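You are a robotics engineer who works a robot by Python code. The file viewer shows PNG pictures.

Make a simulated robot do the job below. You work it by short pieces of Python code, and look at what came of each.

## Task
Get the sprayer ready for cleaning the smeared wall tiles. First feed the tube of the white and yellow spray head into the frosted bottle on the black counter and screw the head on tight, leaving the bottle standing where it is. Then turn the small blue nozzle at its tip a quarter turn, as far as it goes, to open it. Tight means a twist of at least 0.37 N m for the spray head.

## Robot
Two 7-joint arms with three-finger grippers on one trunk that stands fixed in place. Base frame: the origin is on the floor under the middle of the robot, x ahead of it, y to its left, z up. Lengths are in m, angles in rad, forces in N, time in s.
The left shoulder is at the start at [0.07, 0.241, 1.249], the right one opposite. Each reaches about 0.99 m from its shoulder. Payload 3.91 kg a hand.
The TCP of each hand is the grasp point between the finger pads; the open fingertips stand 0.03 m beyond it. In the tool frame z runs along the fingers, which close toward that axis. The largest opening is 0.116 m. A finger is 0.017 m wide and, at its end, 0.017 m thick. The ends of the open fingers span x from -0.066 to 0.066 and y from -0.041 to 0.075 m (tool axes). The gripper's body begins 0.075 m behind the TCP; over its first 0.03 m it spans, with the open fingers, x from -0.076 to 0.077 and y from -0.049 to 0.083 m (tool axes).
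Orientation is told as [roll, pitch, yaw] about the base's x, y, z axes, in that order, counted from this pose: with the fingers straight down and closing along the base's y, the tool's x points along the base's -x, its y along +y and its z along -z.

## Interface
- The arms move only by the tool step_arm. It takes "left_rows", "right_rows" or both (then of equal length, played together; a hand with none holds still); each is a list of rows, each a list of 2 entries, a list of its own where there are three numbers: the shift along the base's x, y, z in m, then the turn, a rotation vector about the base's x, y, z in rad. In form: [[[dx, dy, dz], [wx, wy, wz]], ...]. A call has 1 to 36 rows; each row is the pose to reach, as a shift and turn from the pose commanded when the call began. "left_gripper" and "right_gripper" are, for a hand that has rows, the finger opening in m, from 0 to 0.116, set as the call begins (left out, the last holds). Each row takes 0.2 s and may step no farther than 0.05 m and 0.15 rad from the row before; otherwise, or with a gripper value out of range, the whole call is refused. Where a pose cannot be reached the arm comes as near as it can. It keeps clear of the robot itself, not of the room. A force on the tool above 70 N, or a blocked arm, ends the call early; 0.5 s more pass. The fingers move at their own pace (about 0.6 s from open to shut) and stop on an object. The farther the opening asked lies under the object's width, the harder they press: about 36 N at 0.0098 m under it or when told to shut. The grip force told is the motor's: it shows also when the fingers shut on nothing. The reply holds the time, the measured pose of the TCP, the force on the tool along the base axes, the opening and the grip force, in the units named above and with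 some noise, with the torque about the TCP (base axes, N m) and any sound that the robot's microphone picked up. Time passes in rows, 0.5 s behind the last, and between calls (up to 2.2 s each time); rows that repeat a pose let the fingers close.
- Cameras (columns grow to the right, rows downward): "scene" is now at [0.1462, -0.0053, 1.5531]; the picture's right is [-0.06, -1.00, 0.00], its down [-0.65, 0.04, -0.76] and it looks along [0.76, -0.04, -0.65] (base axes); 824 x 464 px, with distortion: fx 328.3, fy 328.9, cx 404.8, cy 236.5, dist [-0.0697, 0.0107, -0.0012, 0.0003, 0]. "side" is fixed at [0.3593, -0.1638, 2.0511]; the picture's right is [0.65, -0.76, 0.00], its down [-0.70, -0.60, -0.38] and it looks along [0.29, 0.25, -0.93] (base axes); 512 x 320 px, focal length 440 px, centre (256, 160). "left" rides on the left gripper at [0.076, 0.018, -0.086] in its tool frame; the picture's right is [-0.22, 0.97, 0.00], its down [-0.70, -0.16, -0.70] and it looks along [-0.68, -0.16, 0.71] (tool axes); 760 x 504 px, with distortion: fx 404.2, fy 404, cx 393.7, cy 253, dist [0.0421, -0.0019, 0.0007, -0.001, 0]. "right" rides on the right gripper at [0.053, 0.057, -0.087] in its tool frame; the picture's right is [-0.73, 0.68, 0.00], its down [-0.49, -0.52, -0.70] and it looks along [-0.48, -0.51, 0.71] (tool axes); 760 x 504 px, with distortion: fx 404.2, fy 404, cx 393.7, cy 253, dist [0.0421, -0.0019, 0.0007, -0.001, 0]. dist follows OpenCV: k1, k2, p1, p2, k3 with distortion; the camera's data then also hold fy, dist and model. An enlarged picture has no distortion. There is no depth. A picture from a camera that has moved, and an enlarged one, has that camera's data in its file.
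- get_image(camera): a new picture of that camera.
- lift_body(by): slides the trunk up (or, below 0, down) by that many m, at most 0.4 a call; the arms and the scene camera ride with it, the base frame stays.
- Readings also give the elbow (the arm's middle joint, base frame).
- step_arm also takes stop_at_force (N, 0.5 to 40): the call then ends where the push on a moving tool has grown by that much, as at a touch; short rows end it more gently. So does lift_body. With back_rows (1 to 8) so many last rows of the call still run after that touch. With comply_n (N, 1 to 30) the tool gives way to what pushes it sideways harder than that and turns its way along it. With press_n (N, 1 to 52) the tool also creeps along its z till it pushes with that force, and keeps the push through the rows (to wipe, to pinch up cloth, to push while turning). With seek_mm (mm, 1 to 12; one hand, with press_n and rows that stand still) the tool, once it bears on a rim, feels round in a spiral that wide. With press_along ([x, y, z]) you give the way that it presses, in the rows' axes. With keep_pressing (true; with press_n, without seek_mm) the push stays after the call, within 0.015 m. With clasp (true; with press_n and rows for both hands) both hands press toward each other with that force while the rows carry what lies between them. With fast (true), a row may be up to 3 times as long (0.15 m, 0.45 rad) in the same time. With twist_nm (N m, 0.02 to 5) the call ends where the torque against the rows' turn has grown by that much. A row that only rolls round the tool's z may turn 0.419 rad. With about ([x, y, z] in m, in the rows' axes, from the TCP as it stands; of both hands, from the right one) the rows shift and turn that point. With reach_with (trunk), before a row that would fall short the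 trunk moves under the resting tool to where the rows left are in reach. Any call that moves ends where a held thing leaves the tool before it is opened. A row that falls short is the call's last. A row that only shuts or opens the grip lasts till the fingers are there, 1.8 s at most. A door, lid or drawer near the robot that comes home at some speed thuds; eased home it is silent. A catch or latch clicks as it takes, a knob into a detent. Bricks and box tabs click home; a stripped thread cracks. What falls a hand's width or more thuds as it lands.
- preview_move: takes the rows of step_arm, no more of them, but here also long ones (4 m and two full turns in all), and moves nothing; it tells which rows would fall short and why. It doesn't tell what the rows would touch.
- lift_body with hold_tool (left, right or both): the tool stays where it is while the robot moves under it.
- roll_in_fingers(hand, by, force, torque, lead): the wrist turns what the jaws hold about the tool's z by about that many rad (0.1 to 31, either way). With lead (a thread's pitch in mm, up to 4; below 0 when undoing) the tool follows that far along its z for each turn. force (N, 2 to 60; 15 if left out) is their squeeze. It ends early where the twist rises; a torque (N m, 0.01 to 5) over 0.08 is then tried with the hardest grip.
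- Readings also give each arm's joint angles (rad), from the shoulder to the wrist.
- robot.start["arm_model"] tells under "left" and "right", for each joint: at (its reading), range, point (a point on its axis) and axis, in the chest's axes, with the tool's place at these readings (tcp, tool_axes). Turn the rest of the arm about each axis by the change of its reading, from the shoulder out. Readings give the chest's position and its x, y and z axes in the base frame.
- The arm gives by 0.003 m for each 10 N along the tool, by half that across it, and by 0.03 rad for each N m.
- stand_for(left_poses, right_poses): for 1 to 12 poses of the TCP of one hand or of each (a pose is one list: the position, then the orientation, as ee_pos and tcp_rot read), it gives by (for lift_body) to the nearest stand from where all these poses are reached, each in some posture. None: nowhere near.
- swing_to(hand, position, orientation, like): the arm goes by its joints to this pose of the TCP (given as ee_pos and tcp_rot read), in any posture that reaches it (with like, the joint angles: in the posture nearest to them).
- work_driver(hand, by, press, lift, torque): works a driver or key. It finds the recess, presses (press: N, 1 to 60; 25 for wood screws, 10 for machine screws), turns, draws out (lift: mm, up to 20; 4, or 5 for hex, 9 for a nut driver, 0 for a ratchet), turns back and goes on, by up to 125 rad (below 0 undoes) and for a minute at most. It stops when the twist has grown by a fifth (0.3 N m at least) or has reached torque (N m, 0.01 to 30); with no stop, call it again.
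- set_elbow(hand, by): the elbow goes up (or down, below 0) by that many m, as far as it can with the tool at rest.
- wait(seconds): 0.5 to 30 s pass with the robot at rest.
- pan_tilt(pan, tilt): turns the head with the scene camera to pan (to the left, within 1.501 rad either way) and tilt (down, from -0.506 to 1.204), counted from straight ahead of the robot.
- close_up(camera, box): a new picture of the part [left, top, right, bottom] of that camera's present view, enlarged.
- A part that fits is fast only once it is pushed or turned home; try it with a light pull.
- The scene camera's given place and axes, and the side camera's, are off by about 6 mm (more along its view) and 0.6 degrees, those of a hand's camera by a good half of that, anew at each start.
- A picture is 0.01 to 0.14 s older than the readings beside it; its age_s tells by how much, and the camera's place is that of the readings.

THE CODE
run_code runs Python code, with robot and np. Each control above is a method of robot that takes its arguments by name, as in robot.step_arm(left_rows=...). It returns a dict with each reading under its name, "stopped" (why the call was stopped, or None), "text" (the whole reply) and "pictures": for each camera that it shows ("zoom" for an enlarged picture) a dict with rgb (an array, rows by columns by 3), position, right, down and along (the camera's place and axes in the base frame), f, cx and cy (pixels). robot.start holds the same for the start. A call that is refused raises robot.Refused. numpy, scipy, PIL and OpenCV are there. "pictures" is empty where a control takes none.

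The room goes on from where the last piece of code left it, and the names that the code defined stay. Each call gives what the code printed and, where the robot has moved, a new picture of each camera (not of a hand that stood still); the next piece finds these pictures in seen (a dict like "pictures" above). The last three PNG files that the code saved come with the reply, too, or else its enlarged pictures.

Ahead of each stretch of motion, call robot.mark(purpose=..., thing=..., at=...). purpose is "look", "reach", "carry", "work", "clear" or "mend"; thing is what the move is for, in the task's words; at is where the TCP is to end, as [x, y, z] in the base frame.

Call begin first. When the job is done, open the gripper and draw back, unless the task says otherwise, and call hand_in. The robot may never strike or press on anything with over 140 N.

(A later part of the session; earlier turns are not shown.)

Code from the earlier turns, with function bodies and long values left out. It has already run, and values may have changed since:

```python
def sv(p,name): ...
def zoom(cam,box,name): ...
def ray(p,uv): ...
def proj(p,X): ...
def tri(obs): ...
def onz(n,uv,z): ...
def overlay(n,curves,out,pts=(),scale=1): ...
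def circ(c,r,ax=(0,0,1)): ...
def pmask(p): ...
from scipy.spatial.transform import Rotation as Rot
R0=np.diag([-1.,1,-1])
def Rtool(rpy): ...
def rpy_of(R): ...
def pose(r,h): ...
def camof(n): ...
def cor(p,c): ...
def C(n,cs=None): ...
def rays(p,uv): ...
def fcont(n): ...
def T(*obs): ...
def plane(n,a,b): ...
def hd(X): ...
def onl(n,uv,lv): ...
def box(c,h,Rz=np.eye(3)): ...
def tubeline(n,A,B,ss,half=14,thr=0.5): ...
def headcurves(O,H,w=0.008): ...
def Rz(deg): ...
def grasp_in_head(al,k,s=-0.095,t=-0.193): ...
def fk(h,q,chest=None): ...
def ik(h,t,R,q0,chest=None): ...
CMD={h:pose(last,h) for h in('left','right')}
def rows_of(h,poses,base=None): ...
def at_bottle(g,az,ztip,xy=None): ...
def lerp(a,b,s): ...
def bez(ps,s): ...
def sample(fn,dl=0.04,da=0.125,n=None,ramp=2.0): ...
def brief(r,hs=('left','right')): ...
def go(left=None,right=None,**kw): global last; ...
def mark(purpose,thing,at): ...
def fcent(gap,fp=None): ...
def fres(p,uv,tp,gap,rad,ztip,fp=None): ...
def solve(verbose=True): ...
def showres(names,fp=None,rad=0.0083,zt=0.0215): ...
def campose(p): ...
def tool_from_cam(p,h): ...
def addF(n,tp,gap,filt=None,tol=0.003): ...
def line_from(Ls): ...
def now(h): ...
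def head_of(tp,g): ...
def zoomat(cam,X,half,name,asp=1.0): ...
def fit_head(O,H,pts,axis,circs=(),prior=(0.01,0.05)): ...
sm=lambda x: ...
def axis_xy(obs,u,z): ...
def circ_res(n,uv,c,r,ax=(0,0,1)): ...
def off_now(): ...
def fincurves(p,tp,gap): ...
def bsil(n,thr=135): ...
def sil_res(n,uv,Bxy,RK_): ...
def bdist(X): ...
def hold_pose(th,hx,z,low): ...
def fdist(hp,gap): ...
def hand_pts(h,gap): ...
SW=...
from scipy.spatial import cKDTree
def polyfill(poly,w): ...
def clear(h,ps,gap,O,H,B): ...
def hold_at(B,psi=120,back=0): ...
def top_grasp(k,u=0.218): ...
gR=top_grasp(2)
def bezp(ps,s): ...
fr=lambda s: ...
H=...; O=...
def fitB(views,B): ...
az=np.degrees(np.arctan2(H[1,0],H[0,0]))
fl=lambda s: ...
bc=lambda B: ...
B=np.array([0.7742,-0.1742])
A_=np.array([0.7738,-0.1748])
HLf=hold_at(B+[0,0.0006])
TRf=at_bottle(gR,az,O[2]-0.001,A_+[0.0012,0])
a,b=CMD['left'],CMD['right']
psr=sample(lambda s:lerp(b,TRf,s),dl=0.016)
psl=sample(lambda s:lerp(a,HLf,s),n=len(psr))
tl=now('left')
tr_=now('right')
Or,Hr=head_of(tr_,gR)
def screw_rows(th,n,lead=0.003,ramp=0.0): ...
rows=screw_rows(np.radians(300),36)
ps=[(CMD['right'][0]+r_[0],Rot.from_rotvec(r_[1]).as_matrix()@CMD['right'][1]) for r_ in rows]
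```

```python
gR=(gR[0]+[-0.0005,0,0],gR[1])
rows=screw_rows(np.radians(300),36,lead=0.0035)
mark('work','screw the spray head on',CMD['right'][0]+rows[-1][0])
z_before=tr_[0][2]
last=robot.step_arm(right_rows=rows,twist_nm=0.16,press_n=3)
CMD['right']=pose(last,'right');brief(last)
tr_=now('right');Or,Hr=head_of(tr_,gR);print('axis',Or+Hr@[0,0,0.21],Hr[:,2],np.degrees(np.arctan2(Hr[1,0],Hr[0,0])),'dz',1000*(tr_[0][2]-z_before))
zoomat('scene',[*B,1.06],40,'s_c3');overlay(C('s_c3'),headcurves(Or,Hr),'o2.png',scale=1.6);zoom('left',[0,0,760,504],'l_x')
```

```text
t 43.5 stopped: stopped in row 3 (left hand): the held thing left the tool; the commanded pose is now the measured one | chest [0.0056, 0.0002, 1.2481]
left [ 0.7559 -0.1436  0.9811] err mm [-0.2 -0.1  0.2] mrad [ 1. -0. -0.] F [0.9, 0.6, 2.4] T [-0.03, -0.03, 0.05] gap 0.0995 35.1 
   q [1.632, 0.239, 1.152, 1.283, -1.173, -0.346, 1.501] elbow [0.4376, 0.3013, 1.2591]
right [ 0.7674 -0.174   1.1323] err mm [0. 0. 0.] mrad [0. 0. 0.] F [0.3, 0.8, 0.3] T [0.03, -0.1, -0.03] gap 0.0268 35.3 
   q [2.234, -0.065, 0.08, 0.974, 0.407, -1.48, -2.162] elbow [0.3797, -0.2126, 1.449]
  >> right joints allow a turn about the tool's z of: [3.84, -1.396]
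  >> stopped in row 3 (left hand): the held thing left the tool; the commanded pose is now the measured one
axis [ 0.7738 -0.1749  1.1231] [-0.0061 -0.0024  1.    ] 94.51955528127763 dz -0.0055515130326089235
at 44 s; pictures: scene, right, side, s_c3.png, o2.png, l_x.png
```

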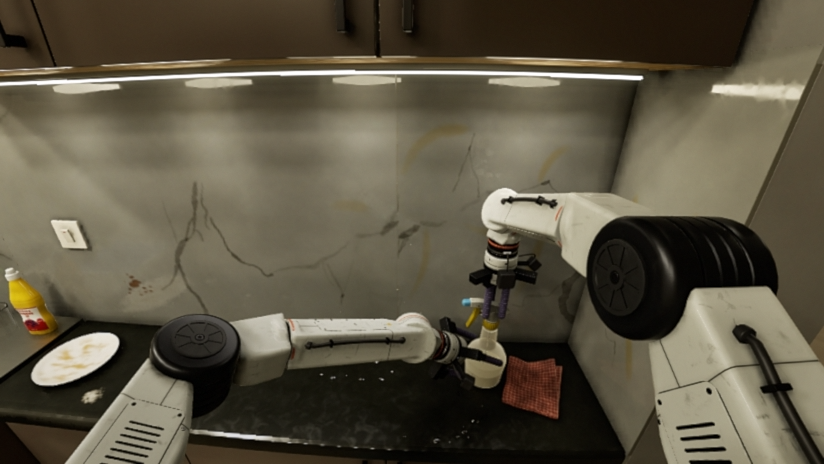

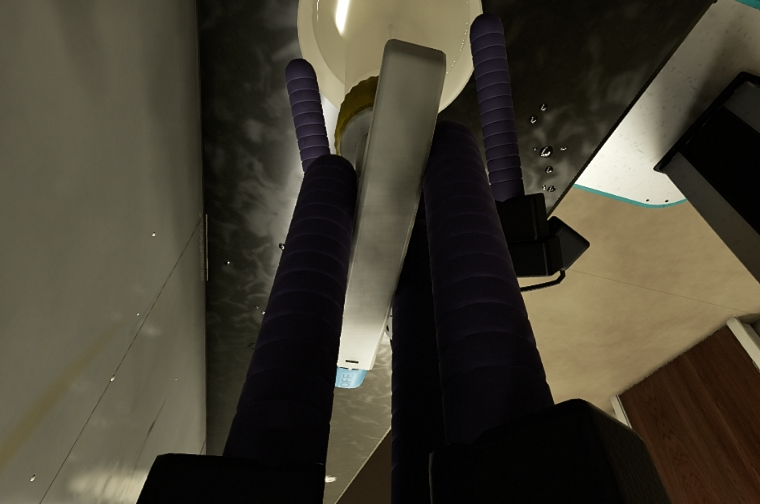

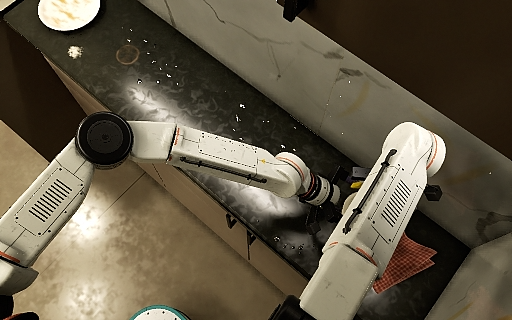

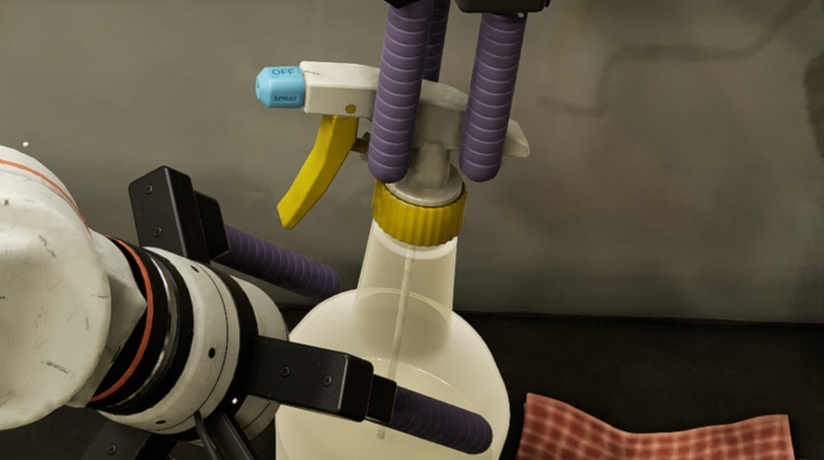

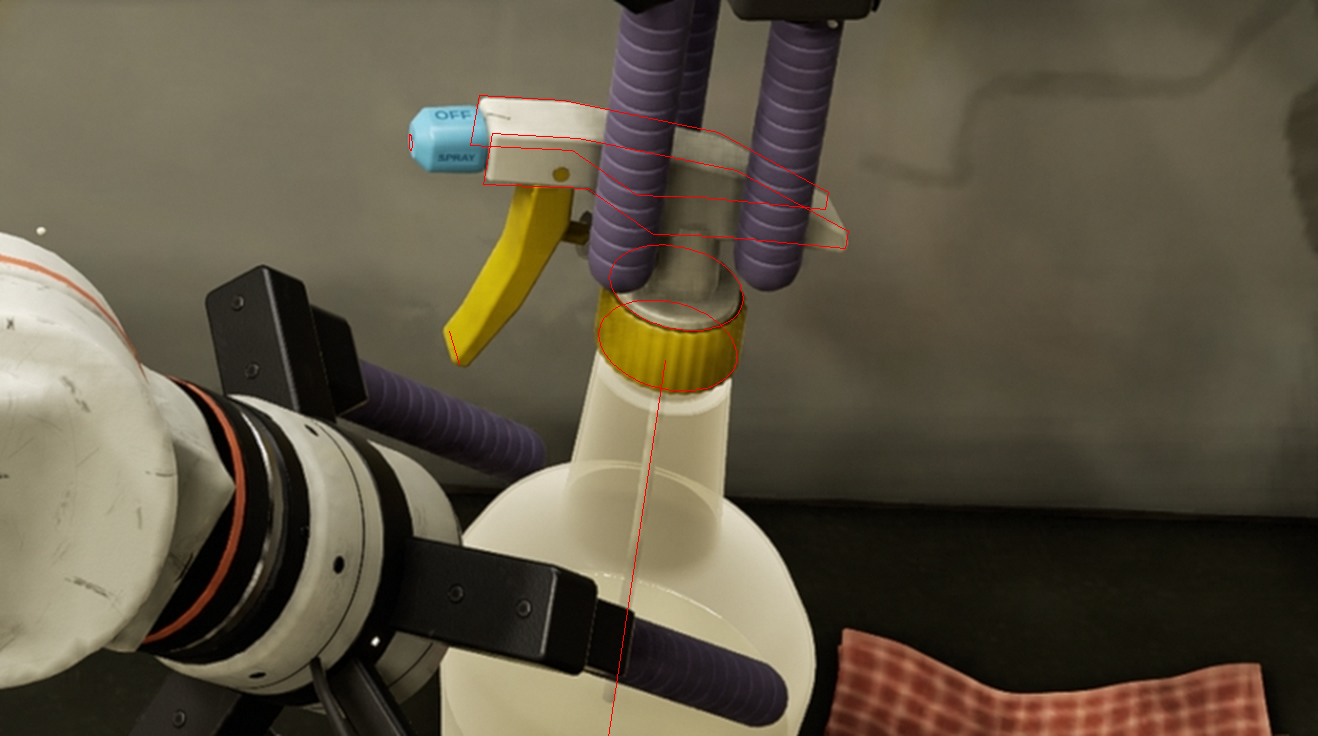

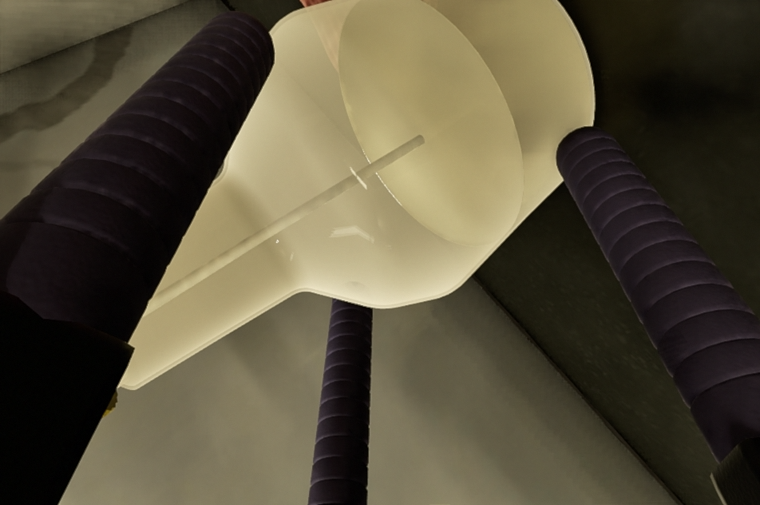

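```python
tl=now('left');print(tl[0],fdist((tl[0]-[*B,0],tl[1]),0.0995))
def sweepclr(tp,gap,Ax):
    X=hand_pts('left',gap)@tp[1].T+tp[0]-[*Ax,0];rho=np.linalg.norm(X[:,:2],axis=1);return np.sqrt((rho[:,None]-SW[:,0])**2+(X[:,2:3]-SW[:,1])**2).min()
print(sweepclr(tl,0.0995,A_))
tips=[tl[0]+tl[1]@(c+[0,0,0.0211]) for c in fcent(0.0995)]
zoomat('left',tips[0],50,'l_f0');zoomat('left',tips[2],70,'l_f2')
overlay(C('l_x'),bc(B)+fincurves(C('l_x'),tl,0.0995),'o1.png',scale=1.6)
```

```text
[ 0.7559 -0.1451  0.9805] [-0.001  -0.003  -0.0008]
0.013852974890976125
at 44 s; pictures: l_f0.png, l_f2.png, o1.png
```

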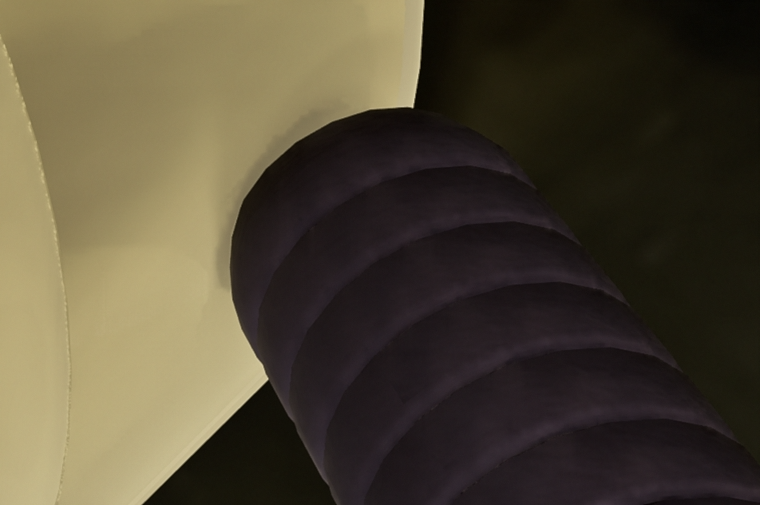

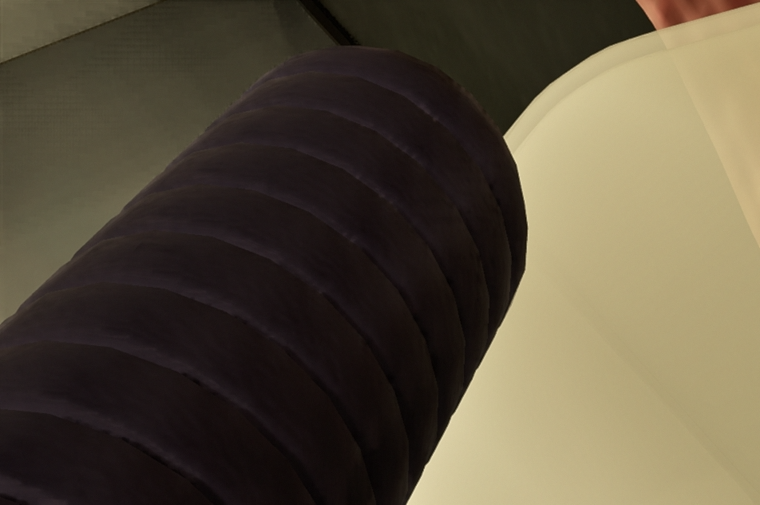

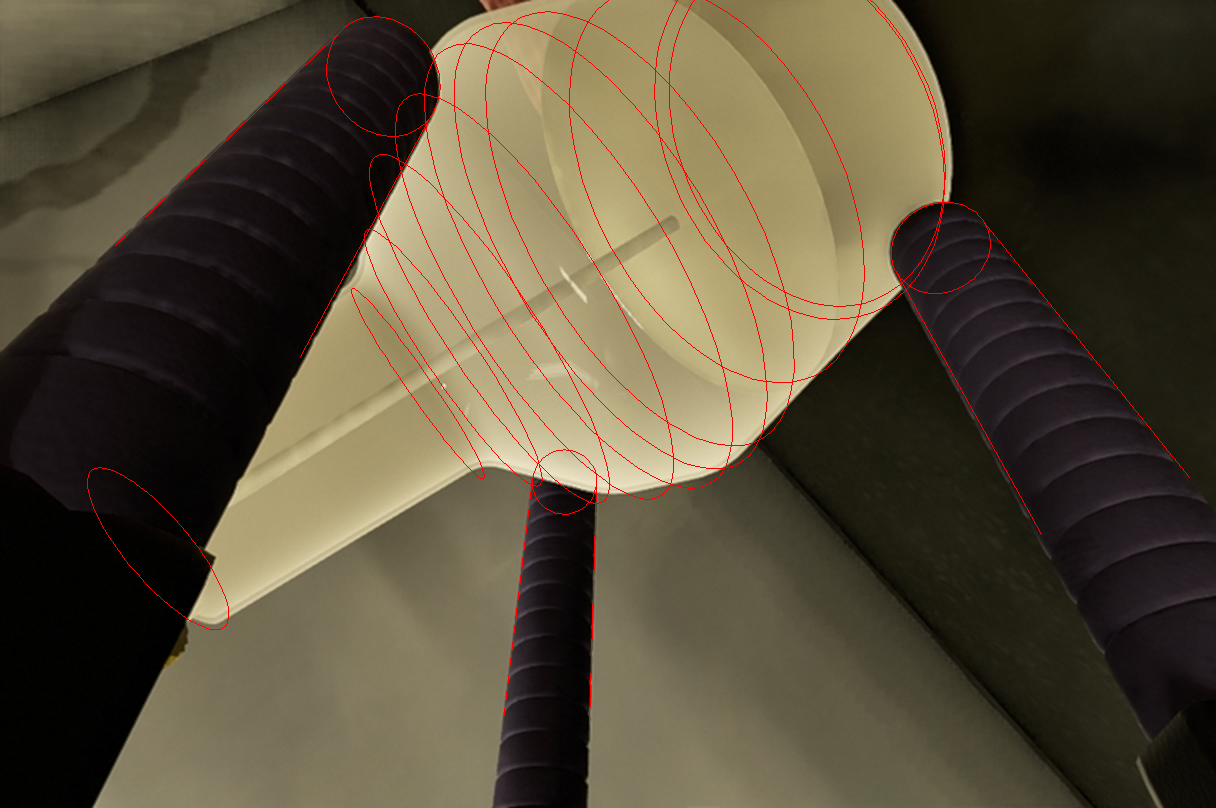

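```python
hinge=(tips[1]+tips[2])/2;ax=Rz(120)@[0,-1,0];Rr=Rot.from_rotvec(np.radians(2.2)*ax).as_matrix()
new=(hinge+Rr@(tl[0]-hinge)+[0,0,-0.001],Rr@tl[1]);print(new[1][:,2],tl[1][:,2],fdist((new[0]-[*B,0],new[1]),0.0995),sweepclr(new,0.0995,A_))
assert new[1][2,2]<tl[1][2,2]
CMD['left']=tl
mark('mend','hold on the frosted bottle',new[0])
go(left=[lerp(tl,new,0.6),new],left_gripper=0.087)
tl=now('left');print(tl[0],fdist((tl[0]-[*B,0],tl[1]),last['left_finger_gap']),sweepclr(tl,0.0995,A_));brief(last,['right'])
```

```text
[ 0.3791 -0.6596 -0.649 ] [ 0.3913 -0.6807 -0.6193] [ 0.0015 -0.0035 -0.0013] 0.010826300396170784
t 44.7 stopped: stopped in row 2 (left hand): the held thing left the tool; the commanded pose is now the measured one | chest [0.0057, 0.0, 1.2481]
left [ 0.7567 -0.1439  0.9817] err mm [0. 0. 0.] mrad [0. 0. 0.] F [1.7, -2.6, 1.4] T [-0.01, 0.0, -0.01] gap 0.0987 33.8 
   q [1.644, 0.229, 1.148, 1.274, -1.15, -0.384, 1.51] elbow [0.4359, 0.2963, 1.2638]
  >> left joints allow a turn about the tool's z of: [4.538, -3.142]
  >> stopped in row 2 (left hand): the held thing left the tool; the commanded pose is now the measured one
[ 0.7556 -0.1439  0.9821] [ 0.0014 -0.0028 -0.001 ] 0.011941776416019755
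t 44.7 stopped: stopped in row 2 (left hand): the held thing left the tool; the commanded pose is now the measured one | chest [0.0057, 0.0, 1.2481]
right [ 0.7674 -0.1738  1.1323] err mm [0.  0.2 0. ] mrad [ 0. -0.  2.] F [-1.1, 1.5, 0.1] T [0.0, -0.08, -0.02] gap 0.0268 35.8 
   q [2.234, -0.066, 0.08, 0.974, 0.407, -1.48, -2.162] elbow [0.3797, -0.2126, 1.449]
  >> left joints allow a turn about the tool's z of: [4.538, -3.142]
  >> stopped in row 2 (left hand): the held thing left the tool; the commanded pose is now the measured one
at 45 s; pictures: scene, side
```

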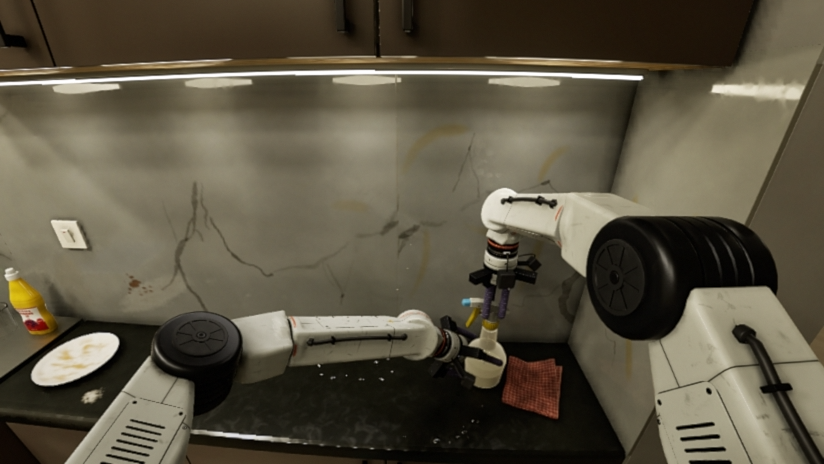

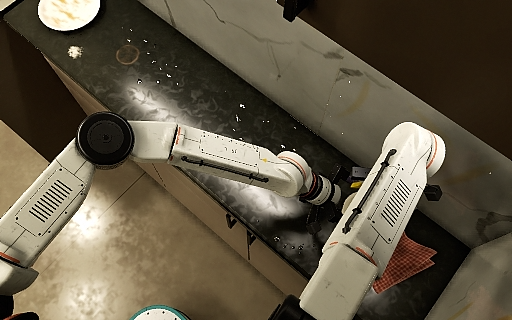

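```python
def stroke(deg,n,lead=0.0035,ramp=0.0,**kw):
    global last,tr_,Or,Hr
    CMD['right']=now('right');z0=CMD['right'][0][2]
    rows=screw_rows(np.radians(deg),n,lead=lead,ramp=ramp)
    mark('work','screw the spray head on',CMD['right'][0]+rows[-1][0])
    last=robot.step_arm(right_rows=rows,**kw)
    CMD['right']=pose(last,'right');brief(last)
    tr_=now('right');Or,Hr=head_of(tr_,gR);print('axis',Or+Hr@[0,0,0.21],Hr[:,2],'az',np.degrees(np.arctan2(Hr[1,0],Hr[0,0])),'dz',1000*(tr_[0][2]-z0))
stroke(291,35,twist_nm=0.16,press_n=4)
zoomat('scene',[*B,1.06],40,'s_c3');overlay(C('s_c3'),headcurves(Or,Hr),'o2.png',scale=1.6)
```

```text
t 54.3 stopped: None | chest [0.0049, 0.0008, 1.2497]
left [ 0.7557 -0.1418  0.9822] err mm [-1.   2.1  0.5] mrad [-2. -2. -1.] F [3.0, -2.2, 0.9] T [-0.07, 0.01, 0.0] gap 0.0985 32.8 
   q [1.642, 0.23, 1.15, 1.274, -1.148, -0.384, 1.506] elbow [0.436, 0.2971, 1.2628]
right [ 0.7705 -0.1796  1.1302] err mm [0. 0. 0.] mrad [0. 0. 0.] F [-2.5, 0.1, 4.7] T [-0.06, -0.05, 0.04] gap 0.0268 36.6 
   q [2.166, -0.323, -0.45, 0.955, 1.047, -1.585, 2.688] elbow [0.3807, -0.1379, 1.4224]
  >> right joints allow a turn about the tool's z of: [0.175, -6.283]
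axis [ 0.7731 -0.1741  1.1211] [-0.0004 -0.0112  0.9999] az 163.57590961167082 dz -2.076267814171917
at 54 s; pictures: scene, right, side, s_c3.png, o2.png
```

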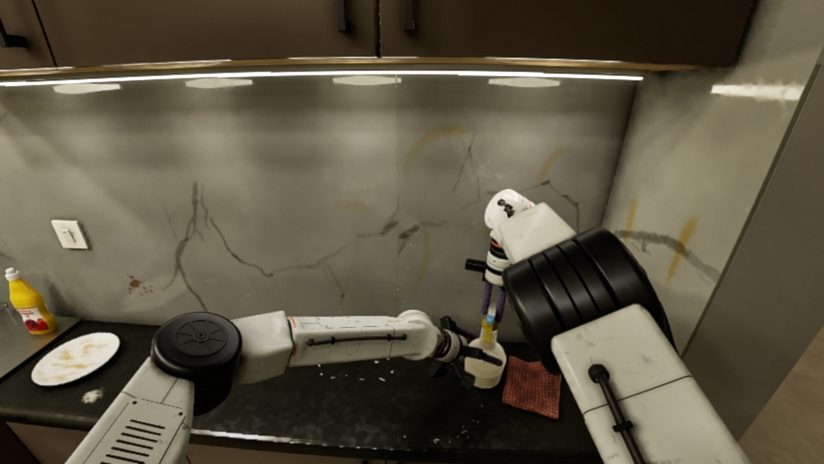

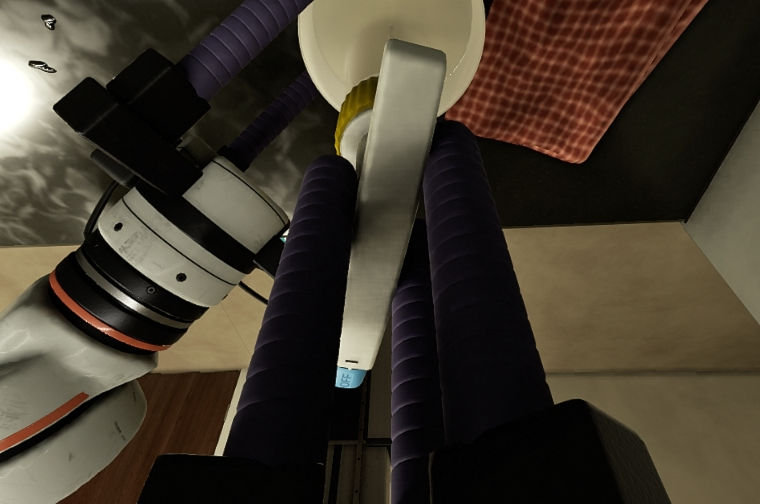

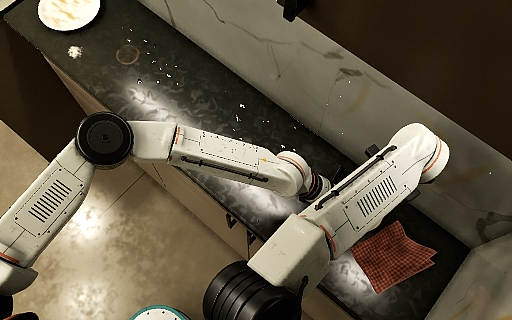

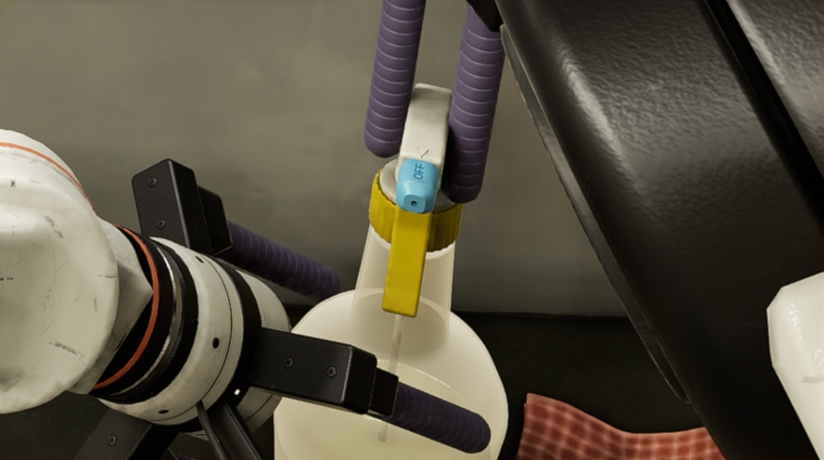

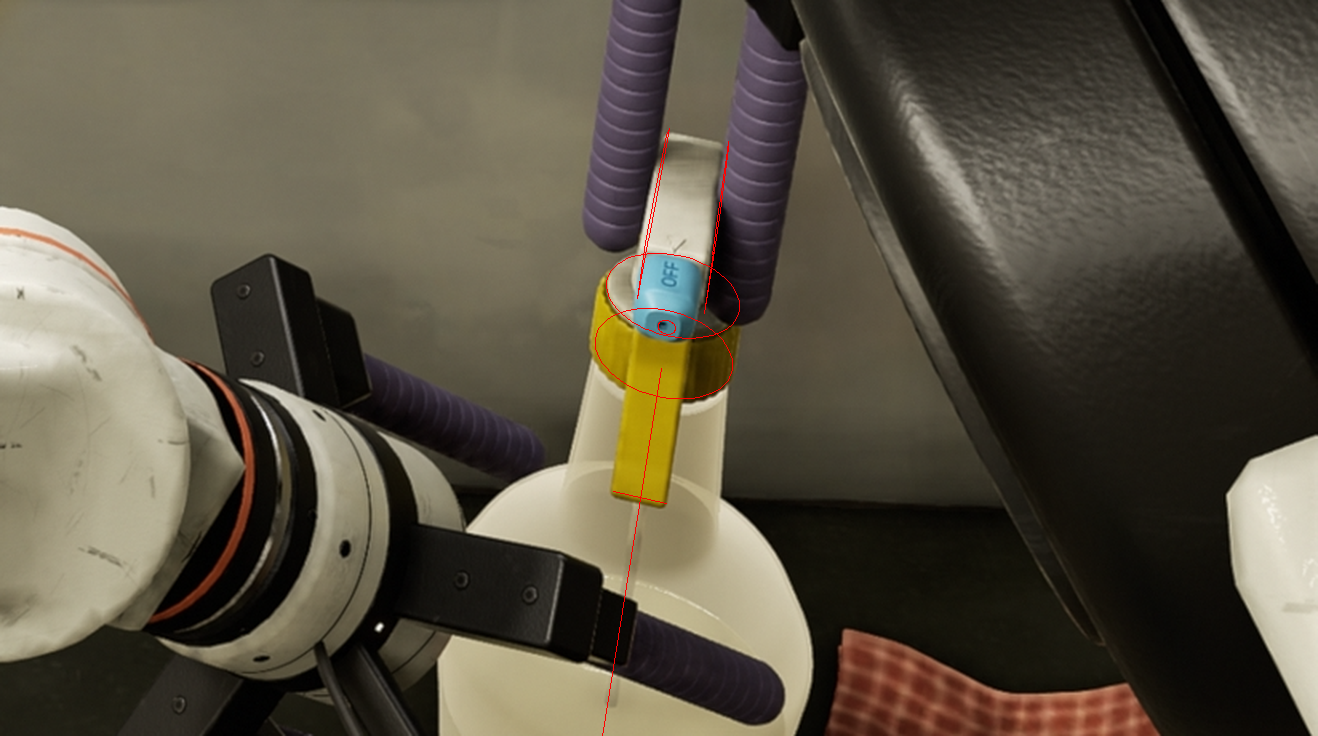

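```python
az=np.degrees(np.arctan2(Hr[1,0],Hr[0,0]));Oz=Or[2]
mark('reach','spray head, for the next screwing stroke',at_bottle(top_grasp(3),az,Oz,A_)[0])
CMD['right']=tr_
go(right=[CMD['right']],right_gripper=0.052)
tr2=now('right');print(1000*(tr2[0]-tr_[0]),tr2[1][:,2])
zoom('right',[260,0,520,400],'r_b');zoomat('scene',[*B,1.09],26,'s_c3')
O,H=np.array([*A_,Oz]),Rz(az)
overlay(C('r_b'),headcurves(O,H),'o1.png',scale=1.8);overlay(C('s_c3'),headcurves(O,H),'o2.png',scale=1.6)
```

```text
t 55.5 stopped: None | chest [0.0054, -0.0001, 1.2492]
right [ 0.7718 -0.1784  1.1301] err mm [1.7 0.7 1.1] mrad [ 1.  2. -2.] F [-0.6, 0.0, -0.3] T [0.01, 0.02, -0.03] gap 0.0516 0.0 
   q [2.166, -0.323, -0.45, 0.955, 1.047, -1.585, 2.69] elbow [0.379, -0.135, 1.425]
  >> left_mean force: [1.06, -0.41, 2.89]
  >> right_mean force: [-0.52, 0.49, 0.7]
  >> right joints allow a turn about the tool's z of: [0.175, -6.283]
[ 0.4866  0.0514 -0.7912] [ 0.0002  0.0105 -0.9999]
at 56 s; pictures: scene, right, side, s_c3.png, o1.png, o2.png
```

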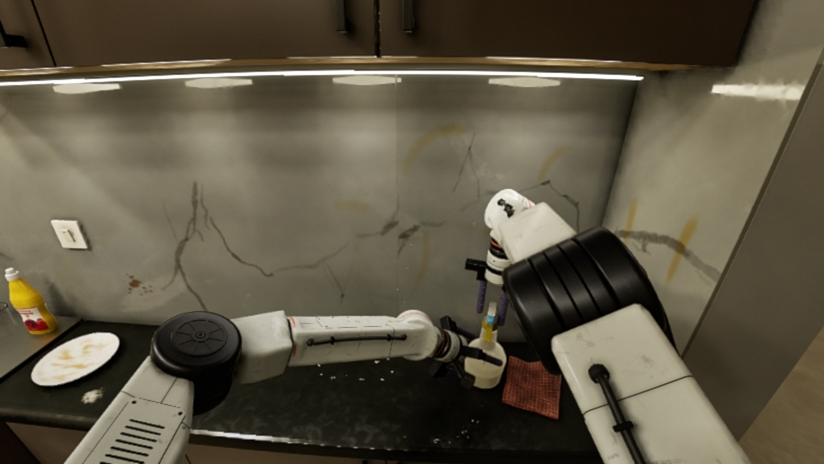

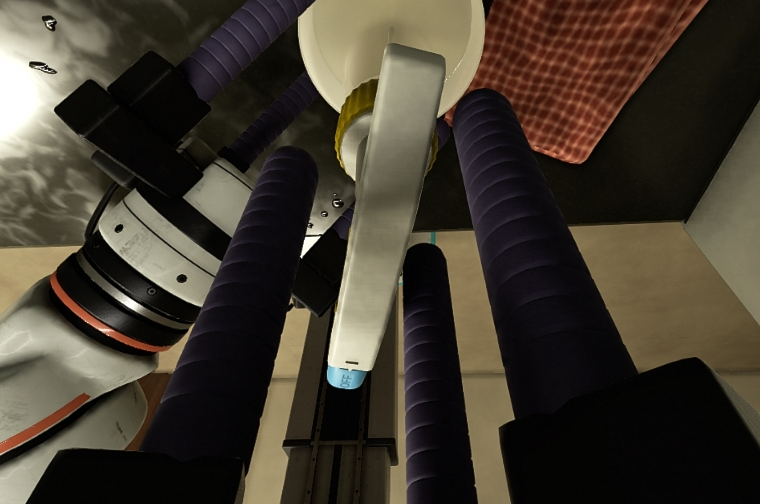

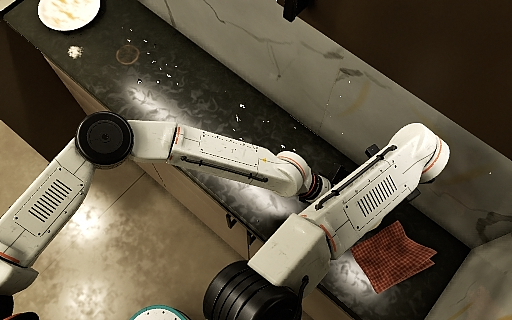

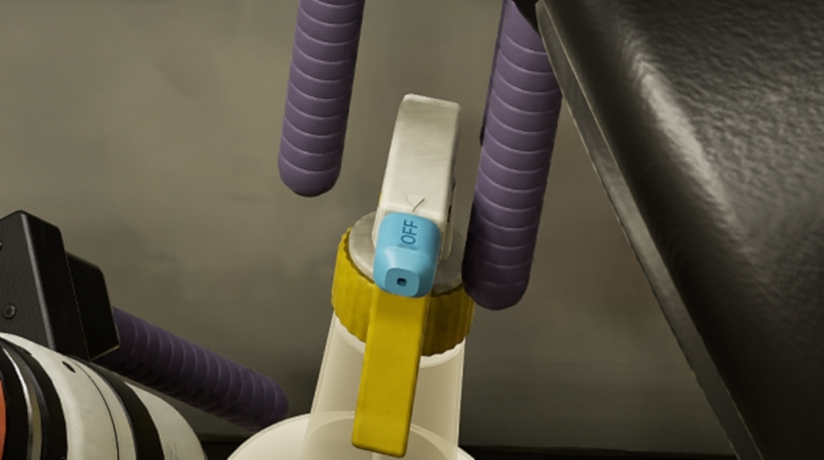

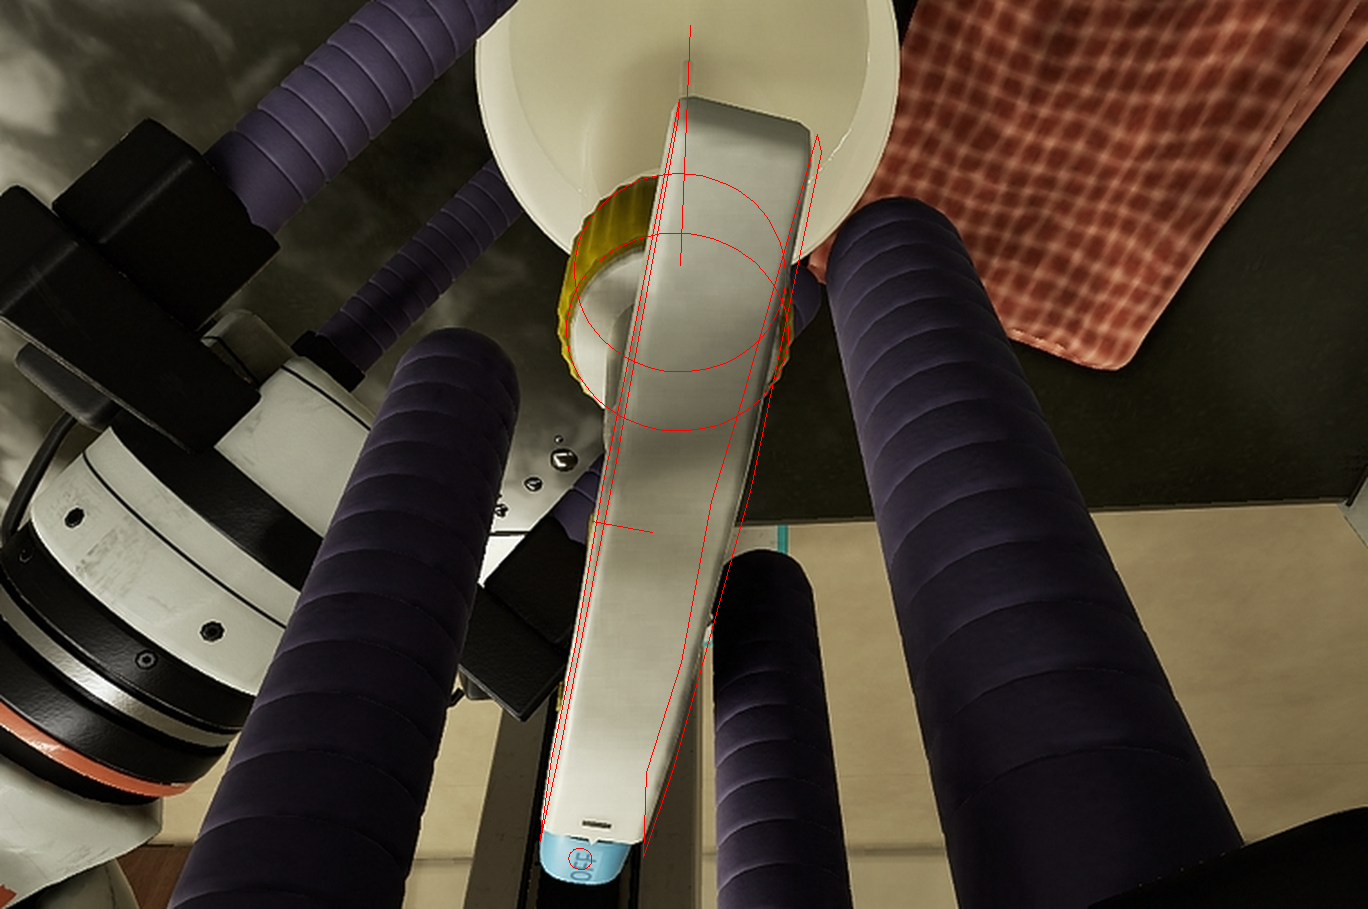

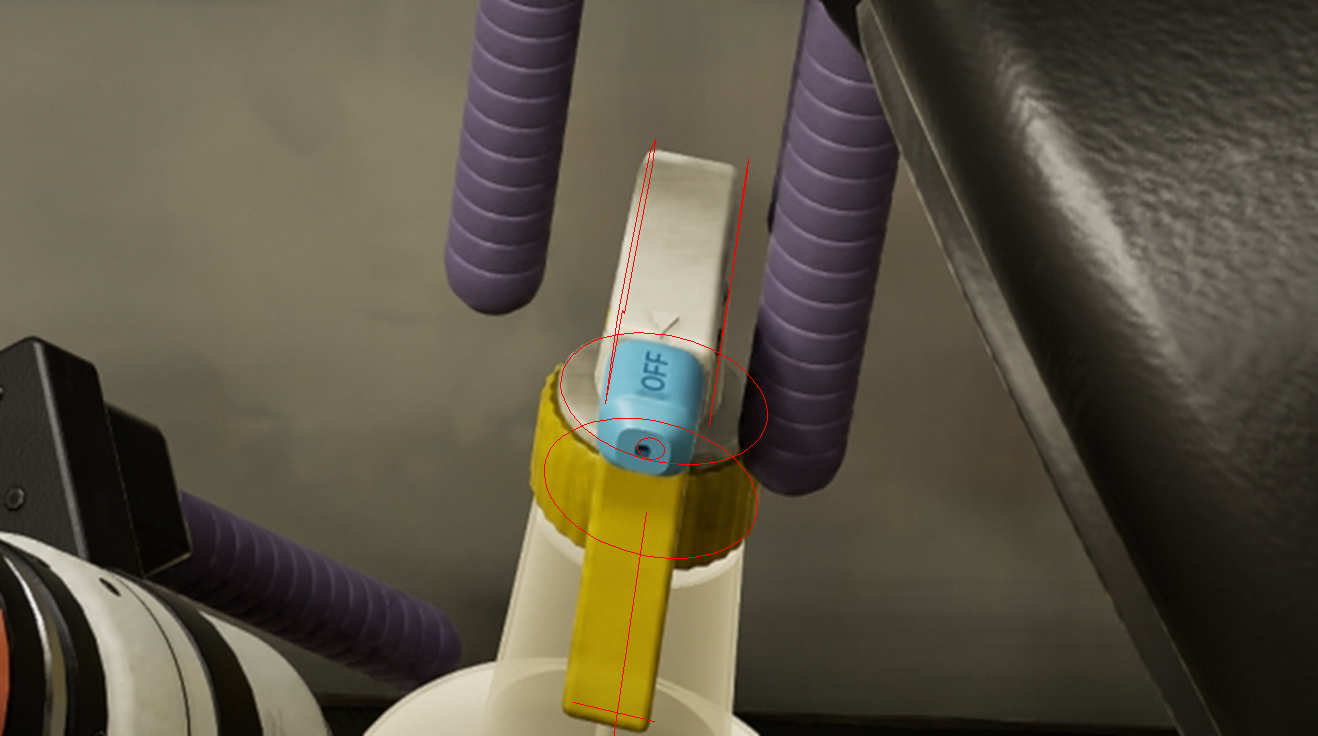

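```python
A_=np.array([0.7736,-0.1742])
def regrip(k,deg):
    global gR,last
    t0,Rm=now('right');yaw0=np.degrees(rpy_of(Rm)[2])
    Rc=Rot.from_rotvec(0.65*np.cross([0,0,-1],Rm[:,2])).as_matrix()@Rz(yaw0)@R0
    gR=top_grasp(k);T_=at_bottle(gR,az,Oz,A_);yaw1=np.degrees(rpy_of(T_[1])[2]);d=(yaw1-yaw0-deg+180)%360-180;assert abs(d)<3,d
    tot=deg+d;up=np.array([0,0,0.055]);mid=(t0+T_[0])/2+up
    ps=[(t0+up*s,Rz(yaw0)@R0) for s in(0.3,0.7,0.95)]+[(mid,Rz(yaw0+8)@R0)]
    n=int(np.ceil((tot-16)/23.5+0.6));v=np.ones(n);v[[0,-1]]=0.7
    ps+=[(mid,Rz(yaw0+8+a)@R0) for a in np.cumsum(v)/v.sum()*(tot-16)]
    ps+=[(T_[0]+up*s,T_[1]) for s in(1.0,0.9,0.65,0.35,0.1,0)]
    CMD['right']=(t0,Rc);print('clear',clear('right',ps,0.052,O,H,B).min(0))
    return ps
ps=regrip(3,300);print(len(ps),robot.preview_move(right_rows=rows_of('right',ps))['text'])
go(right=ps)
tr_=now('right');print('err',1000*(tr_[0]-ps[-1][0]),tr_[1][:,2],np.degrees(rpy_of(tr_[1])[2]))
```

```text
clear [0.0061 0.0396 0.1966 0.0182 0.1637]
23 right hand would fall short: row 12, 13, 14, 15, 16, 17, 18, 19, 20, 21, 22, 23 (row 12: joint 7 at its end (1 is at the shoulder); short by 0.001 m and 2.845 rad; another posture of the arm reaches the last pose; with reach_with the robot looks for a place from which the rows are in reach)
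t 64.1 stopped: None | chest [0.0052, -0.0005, 1.2492]
right [ 0.772  -0.1669  1.128 ] err mm [-1.2  1.5 -1.1] mrad [-2.  4. -2.] F [0.3, 0.1, -0.3] T [0.01, 0.0, 0.03] gap 0.0516 0.1 
   q [2.1, 0.187, 0.646, 0.925, -0.169, -1.628, -1.988] elbow [0.3981, -0.29, 1.4142]
  >> right joints allow a turn about the tool's z of: [5.411, -1.222]
err [-1.0242  0.0322 -2.4981] [ 0.0002 -0.0028 -1.    ] 163.48764572759765
at 64 s; pictures: scene, right, side
```

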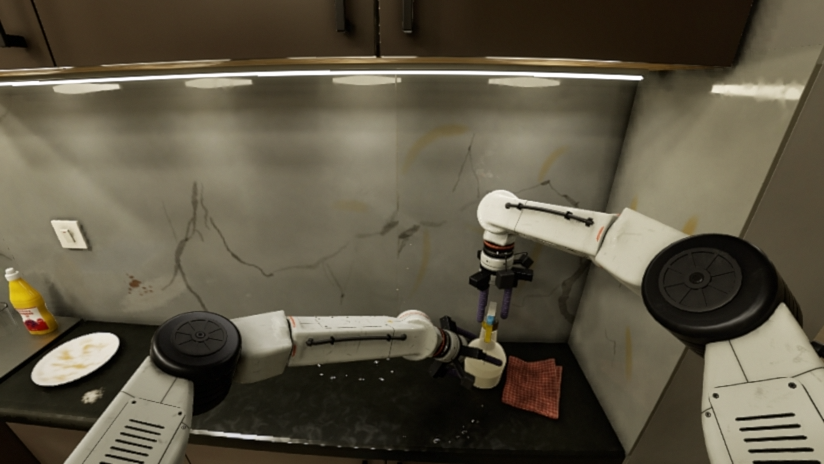

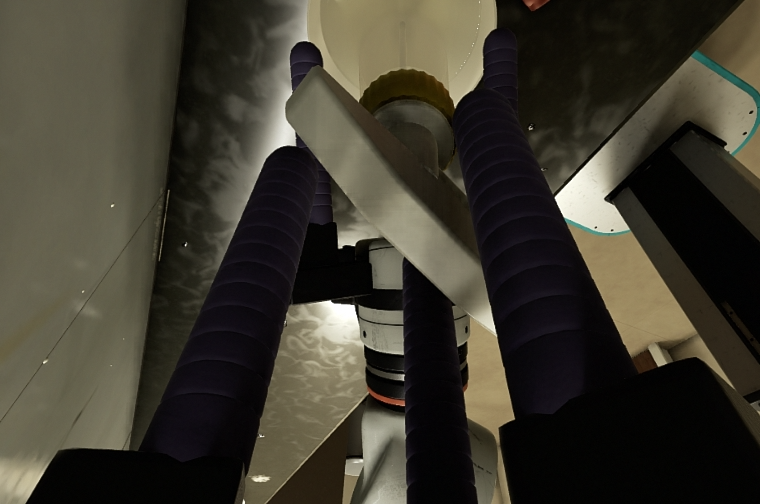

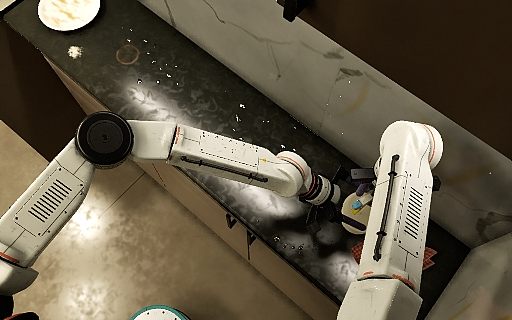

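```python
def rows_of(h,poses,base=None):
    t0,R0_=base or CMD[h];out=[];prev=np.zeros(3)
    for t,R in poses:
        v=Rot.from_matrix(R@R0_.T).as_rotvec();m=np.linalg.norm(v)
        if m>1e-6:
            v2=v*(1-2*np.pi/m)
            if np.linalg.norm(v2-prev)<np.linalg.norm(v-prev): v=v2
        prev=v;out.append([[float(x) for x in t-t0],[float(x) for x in v]])
    return out
go(right=[CMD['right']],right_gripper=0.015)
stroke(300,36,lead=0.003,twist_nm=0.16,press_n=4)
zoomat('scene',[*B,1.06],40,'s_c3');overlay(C('s_c3'),headcurves(Or,Hr),'o2.png',scale=1.6)
```

```text
t 66.9 stopped: None | chest [0.0051, -0.0006, 1.2492]
right [ 0.7732 -0.1672  1.1278] err mm [-0.   1.2 -1.3] mrad [-8.  5.  0.] F [-0.9, -1.4, -0.6] T [-0.11, 0.07, -0.03] gap 0.0268 36.2 
   q [2.1, 0.185, 0.644, 0.923, -0.168, -1.634, -1.986] elbow [0.3999, -0.2897, 1.4122]
  >> left_mean force: [0.04, 0.9, 3.59]
  >> right_mean force: [-0.47, -0.77, 0.26]
  >> right joints allow a turn about the tool's z of: [5.411, -1.222]
t 69.9 stopped: stopped in row 12 (right hand): the torque grew by the amount asked; the commanded pose is now the measured one | chest [0.0052, -0.0005, 1.2491]
left [ 0.7561 -0.1429  0.982 ] err mm [-0.6  1.   0.3] mrad [-1. -1.  7.] F [-1.9, 1.0, 3.7] T [-0.06, -0.1, 0.26] gap 0.0976 30.4 
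   q [1.655, 0.23, 1.134, 1.283, -1.159, -0.37, 1.527] elbow [0.4365, 0.3013, 1.2655]
right [ 0.7786 -0.1737  1.127 ] err mm [0. 0. 0.] mrad [0. 0. 0.] F [1.0, -0.6, 0.4] T [0.05, -0.02, -0.25] gap 0.0268 35.5 
   q [2.154, 0.047, 0.319, 0.885, 0.164, -1.56, -0.625] elbow [0.3954, -0.2459, 1.4279]
  >> right joints allow a turn about the tool's z of: [3.84, -2.793]
  >> stopped in row 12 (right hand): the torque grew by the amount asked; the commanded pose is now the measured one
axis [ 0.7711 -0.1733  1.1179] [ 0.0073 -0.0038  1.    ] az 74.78728418210268 dz -0.35260989824204003
at 70 s; pictures: scene, right, side, s_c3.png, o2.png
```

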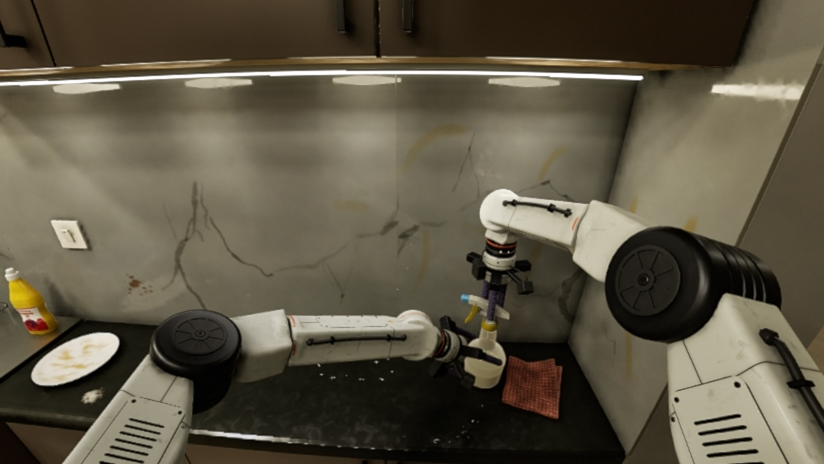

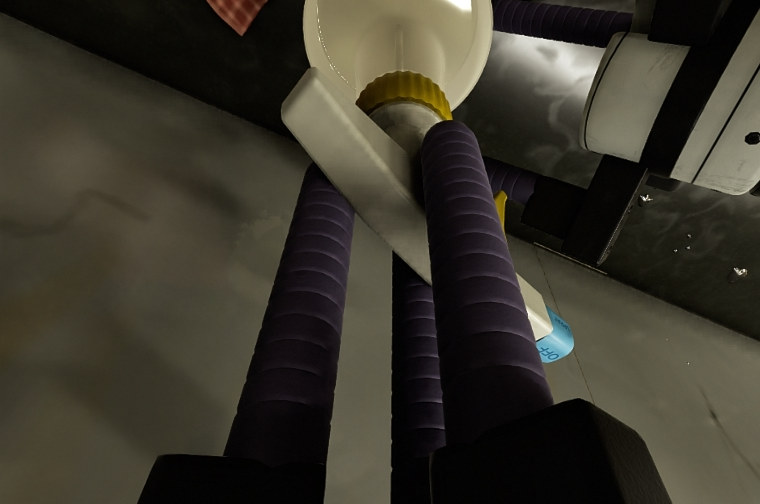

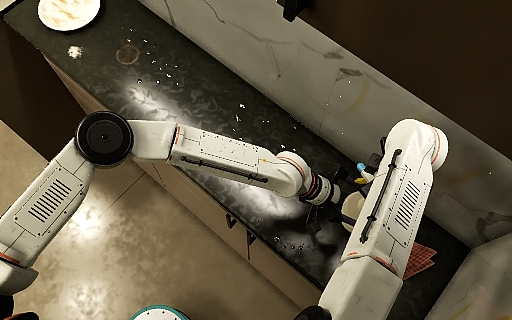

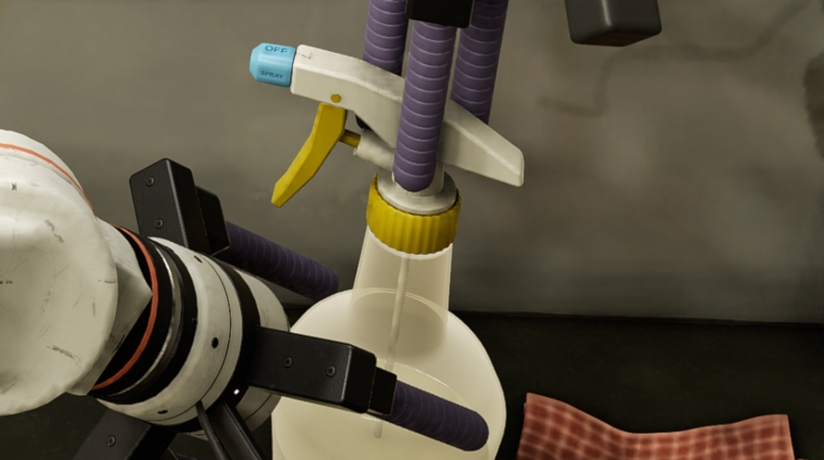

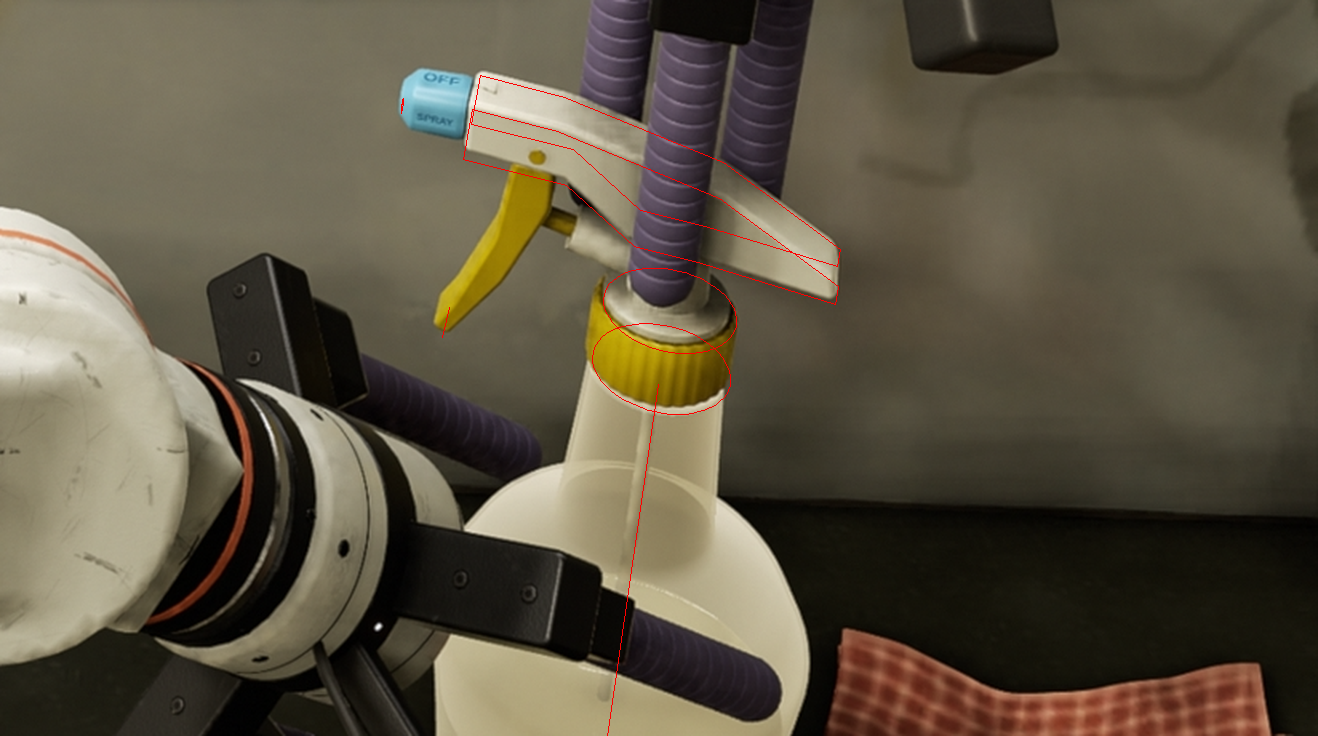

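```python
stroke(7,7,lead=0.003,twist_nm=0.78)
```

```text
t 73.9 stopped: None | chest [0.0051, -0.0004, 1.2492]
left [ 0.756  -0.1429  0.982 ] err mm [-0.7  1.   0.3] mrad [ -6.  -1. -11.] F [3.0, 2.3, 3.0] T [-0.08, -0.01, -0.34] gap 0.0976 29.9 
   q [1.63, 0.239, 1.169, 1.274, -1.134, -0.394, 1.475] elbow [0.4389, 0.2971, 1.2571]
right [ 0.7783 -0.1735  1.1275] err mm [0. 0. 0.] mrad [0. 0. 0.] F [-2.6, -2.3, 0.5] T [-0.02, 0.21, 0.41] gap 0.0268 35.6 
   q [2.154, 0.038, 0.3, 0.88, 0.185, -1.564, -0.538] elbow [0.3951, -0.246, 1.4281]
  >> right joints allow a turn about the tool's z of: [3.84, -2.793]
axis [ 0.7709 -0.1732  1.118 ] [ 0.0129 -0.0029  0.9999] az 69.2858710969376 dz 0.6992449214233698
at 74 s; pictures: scene, right, side
```

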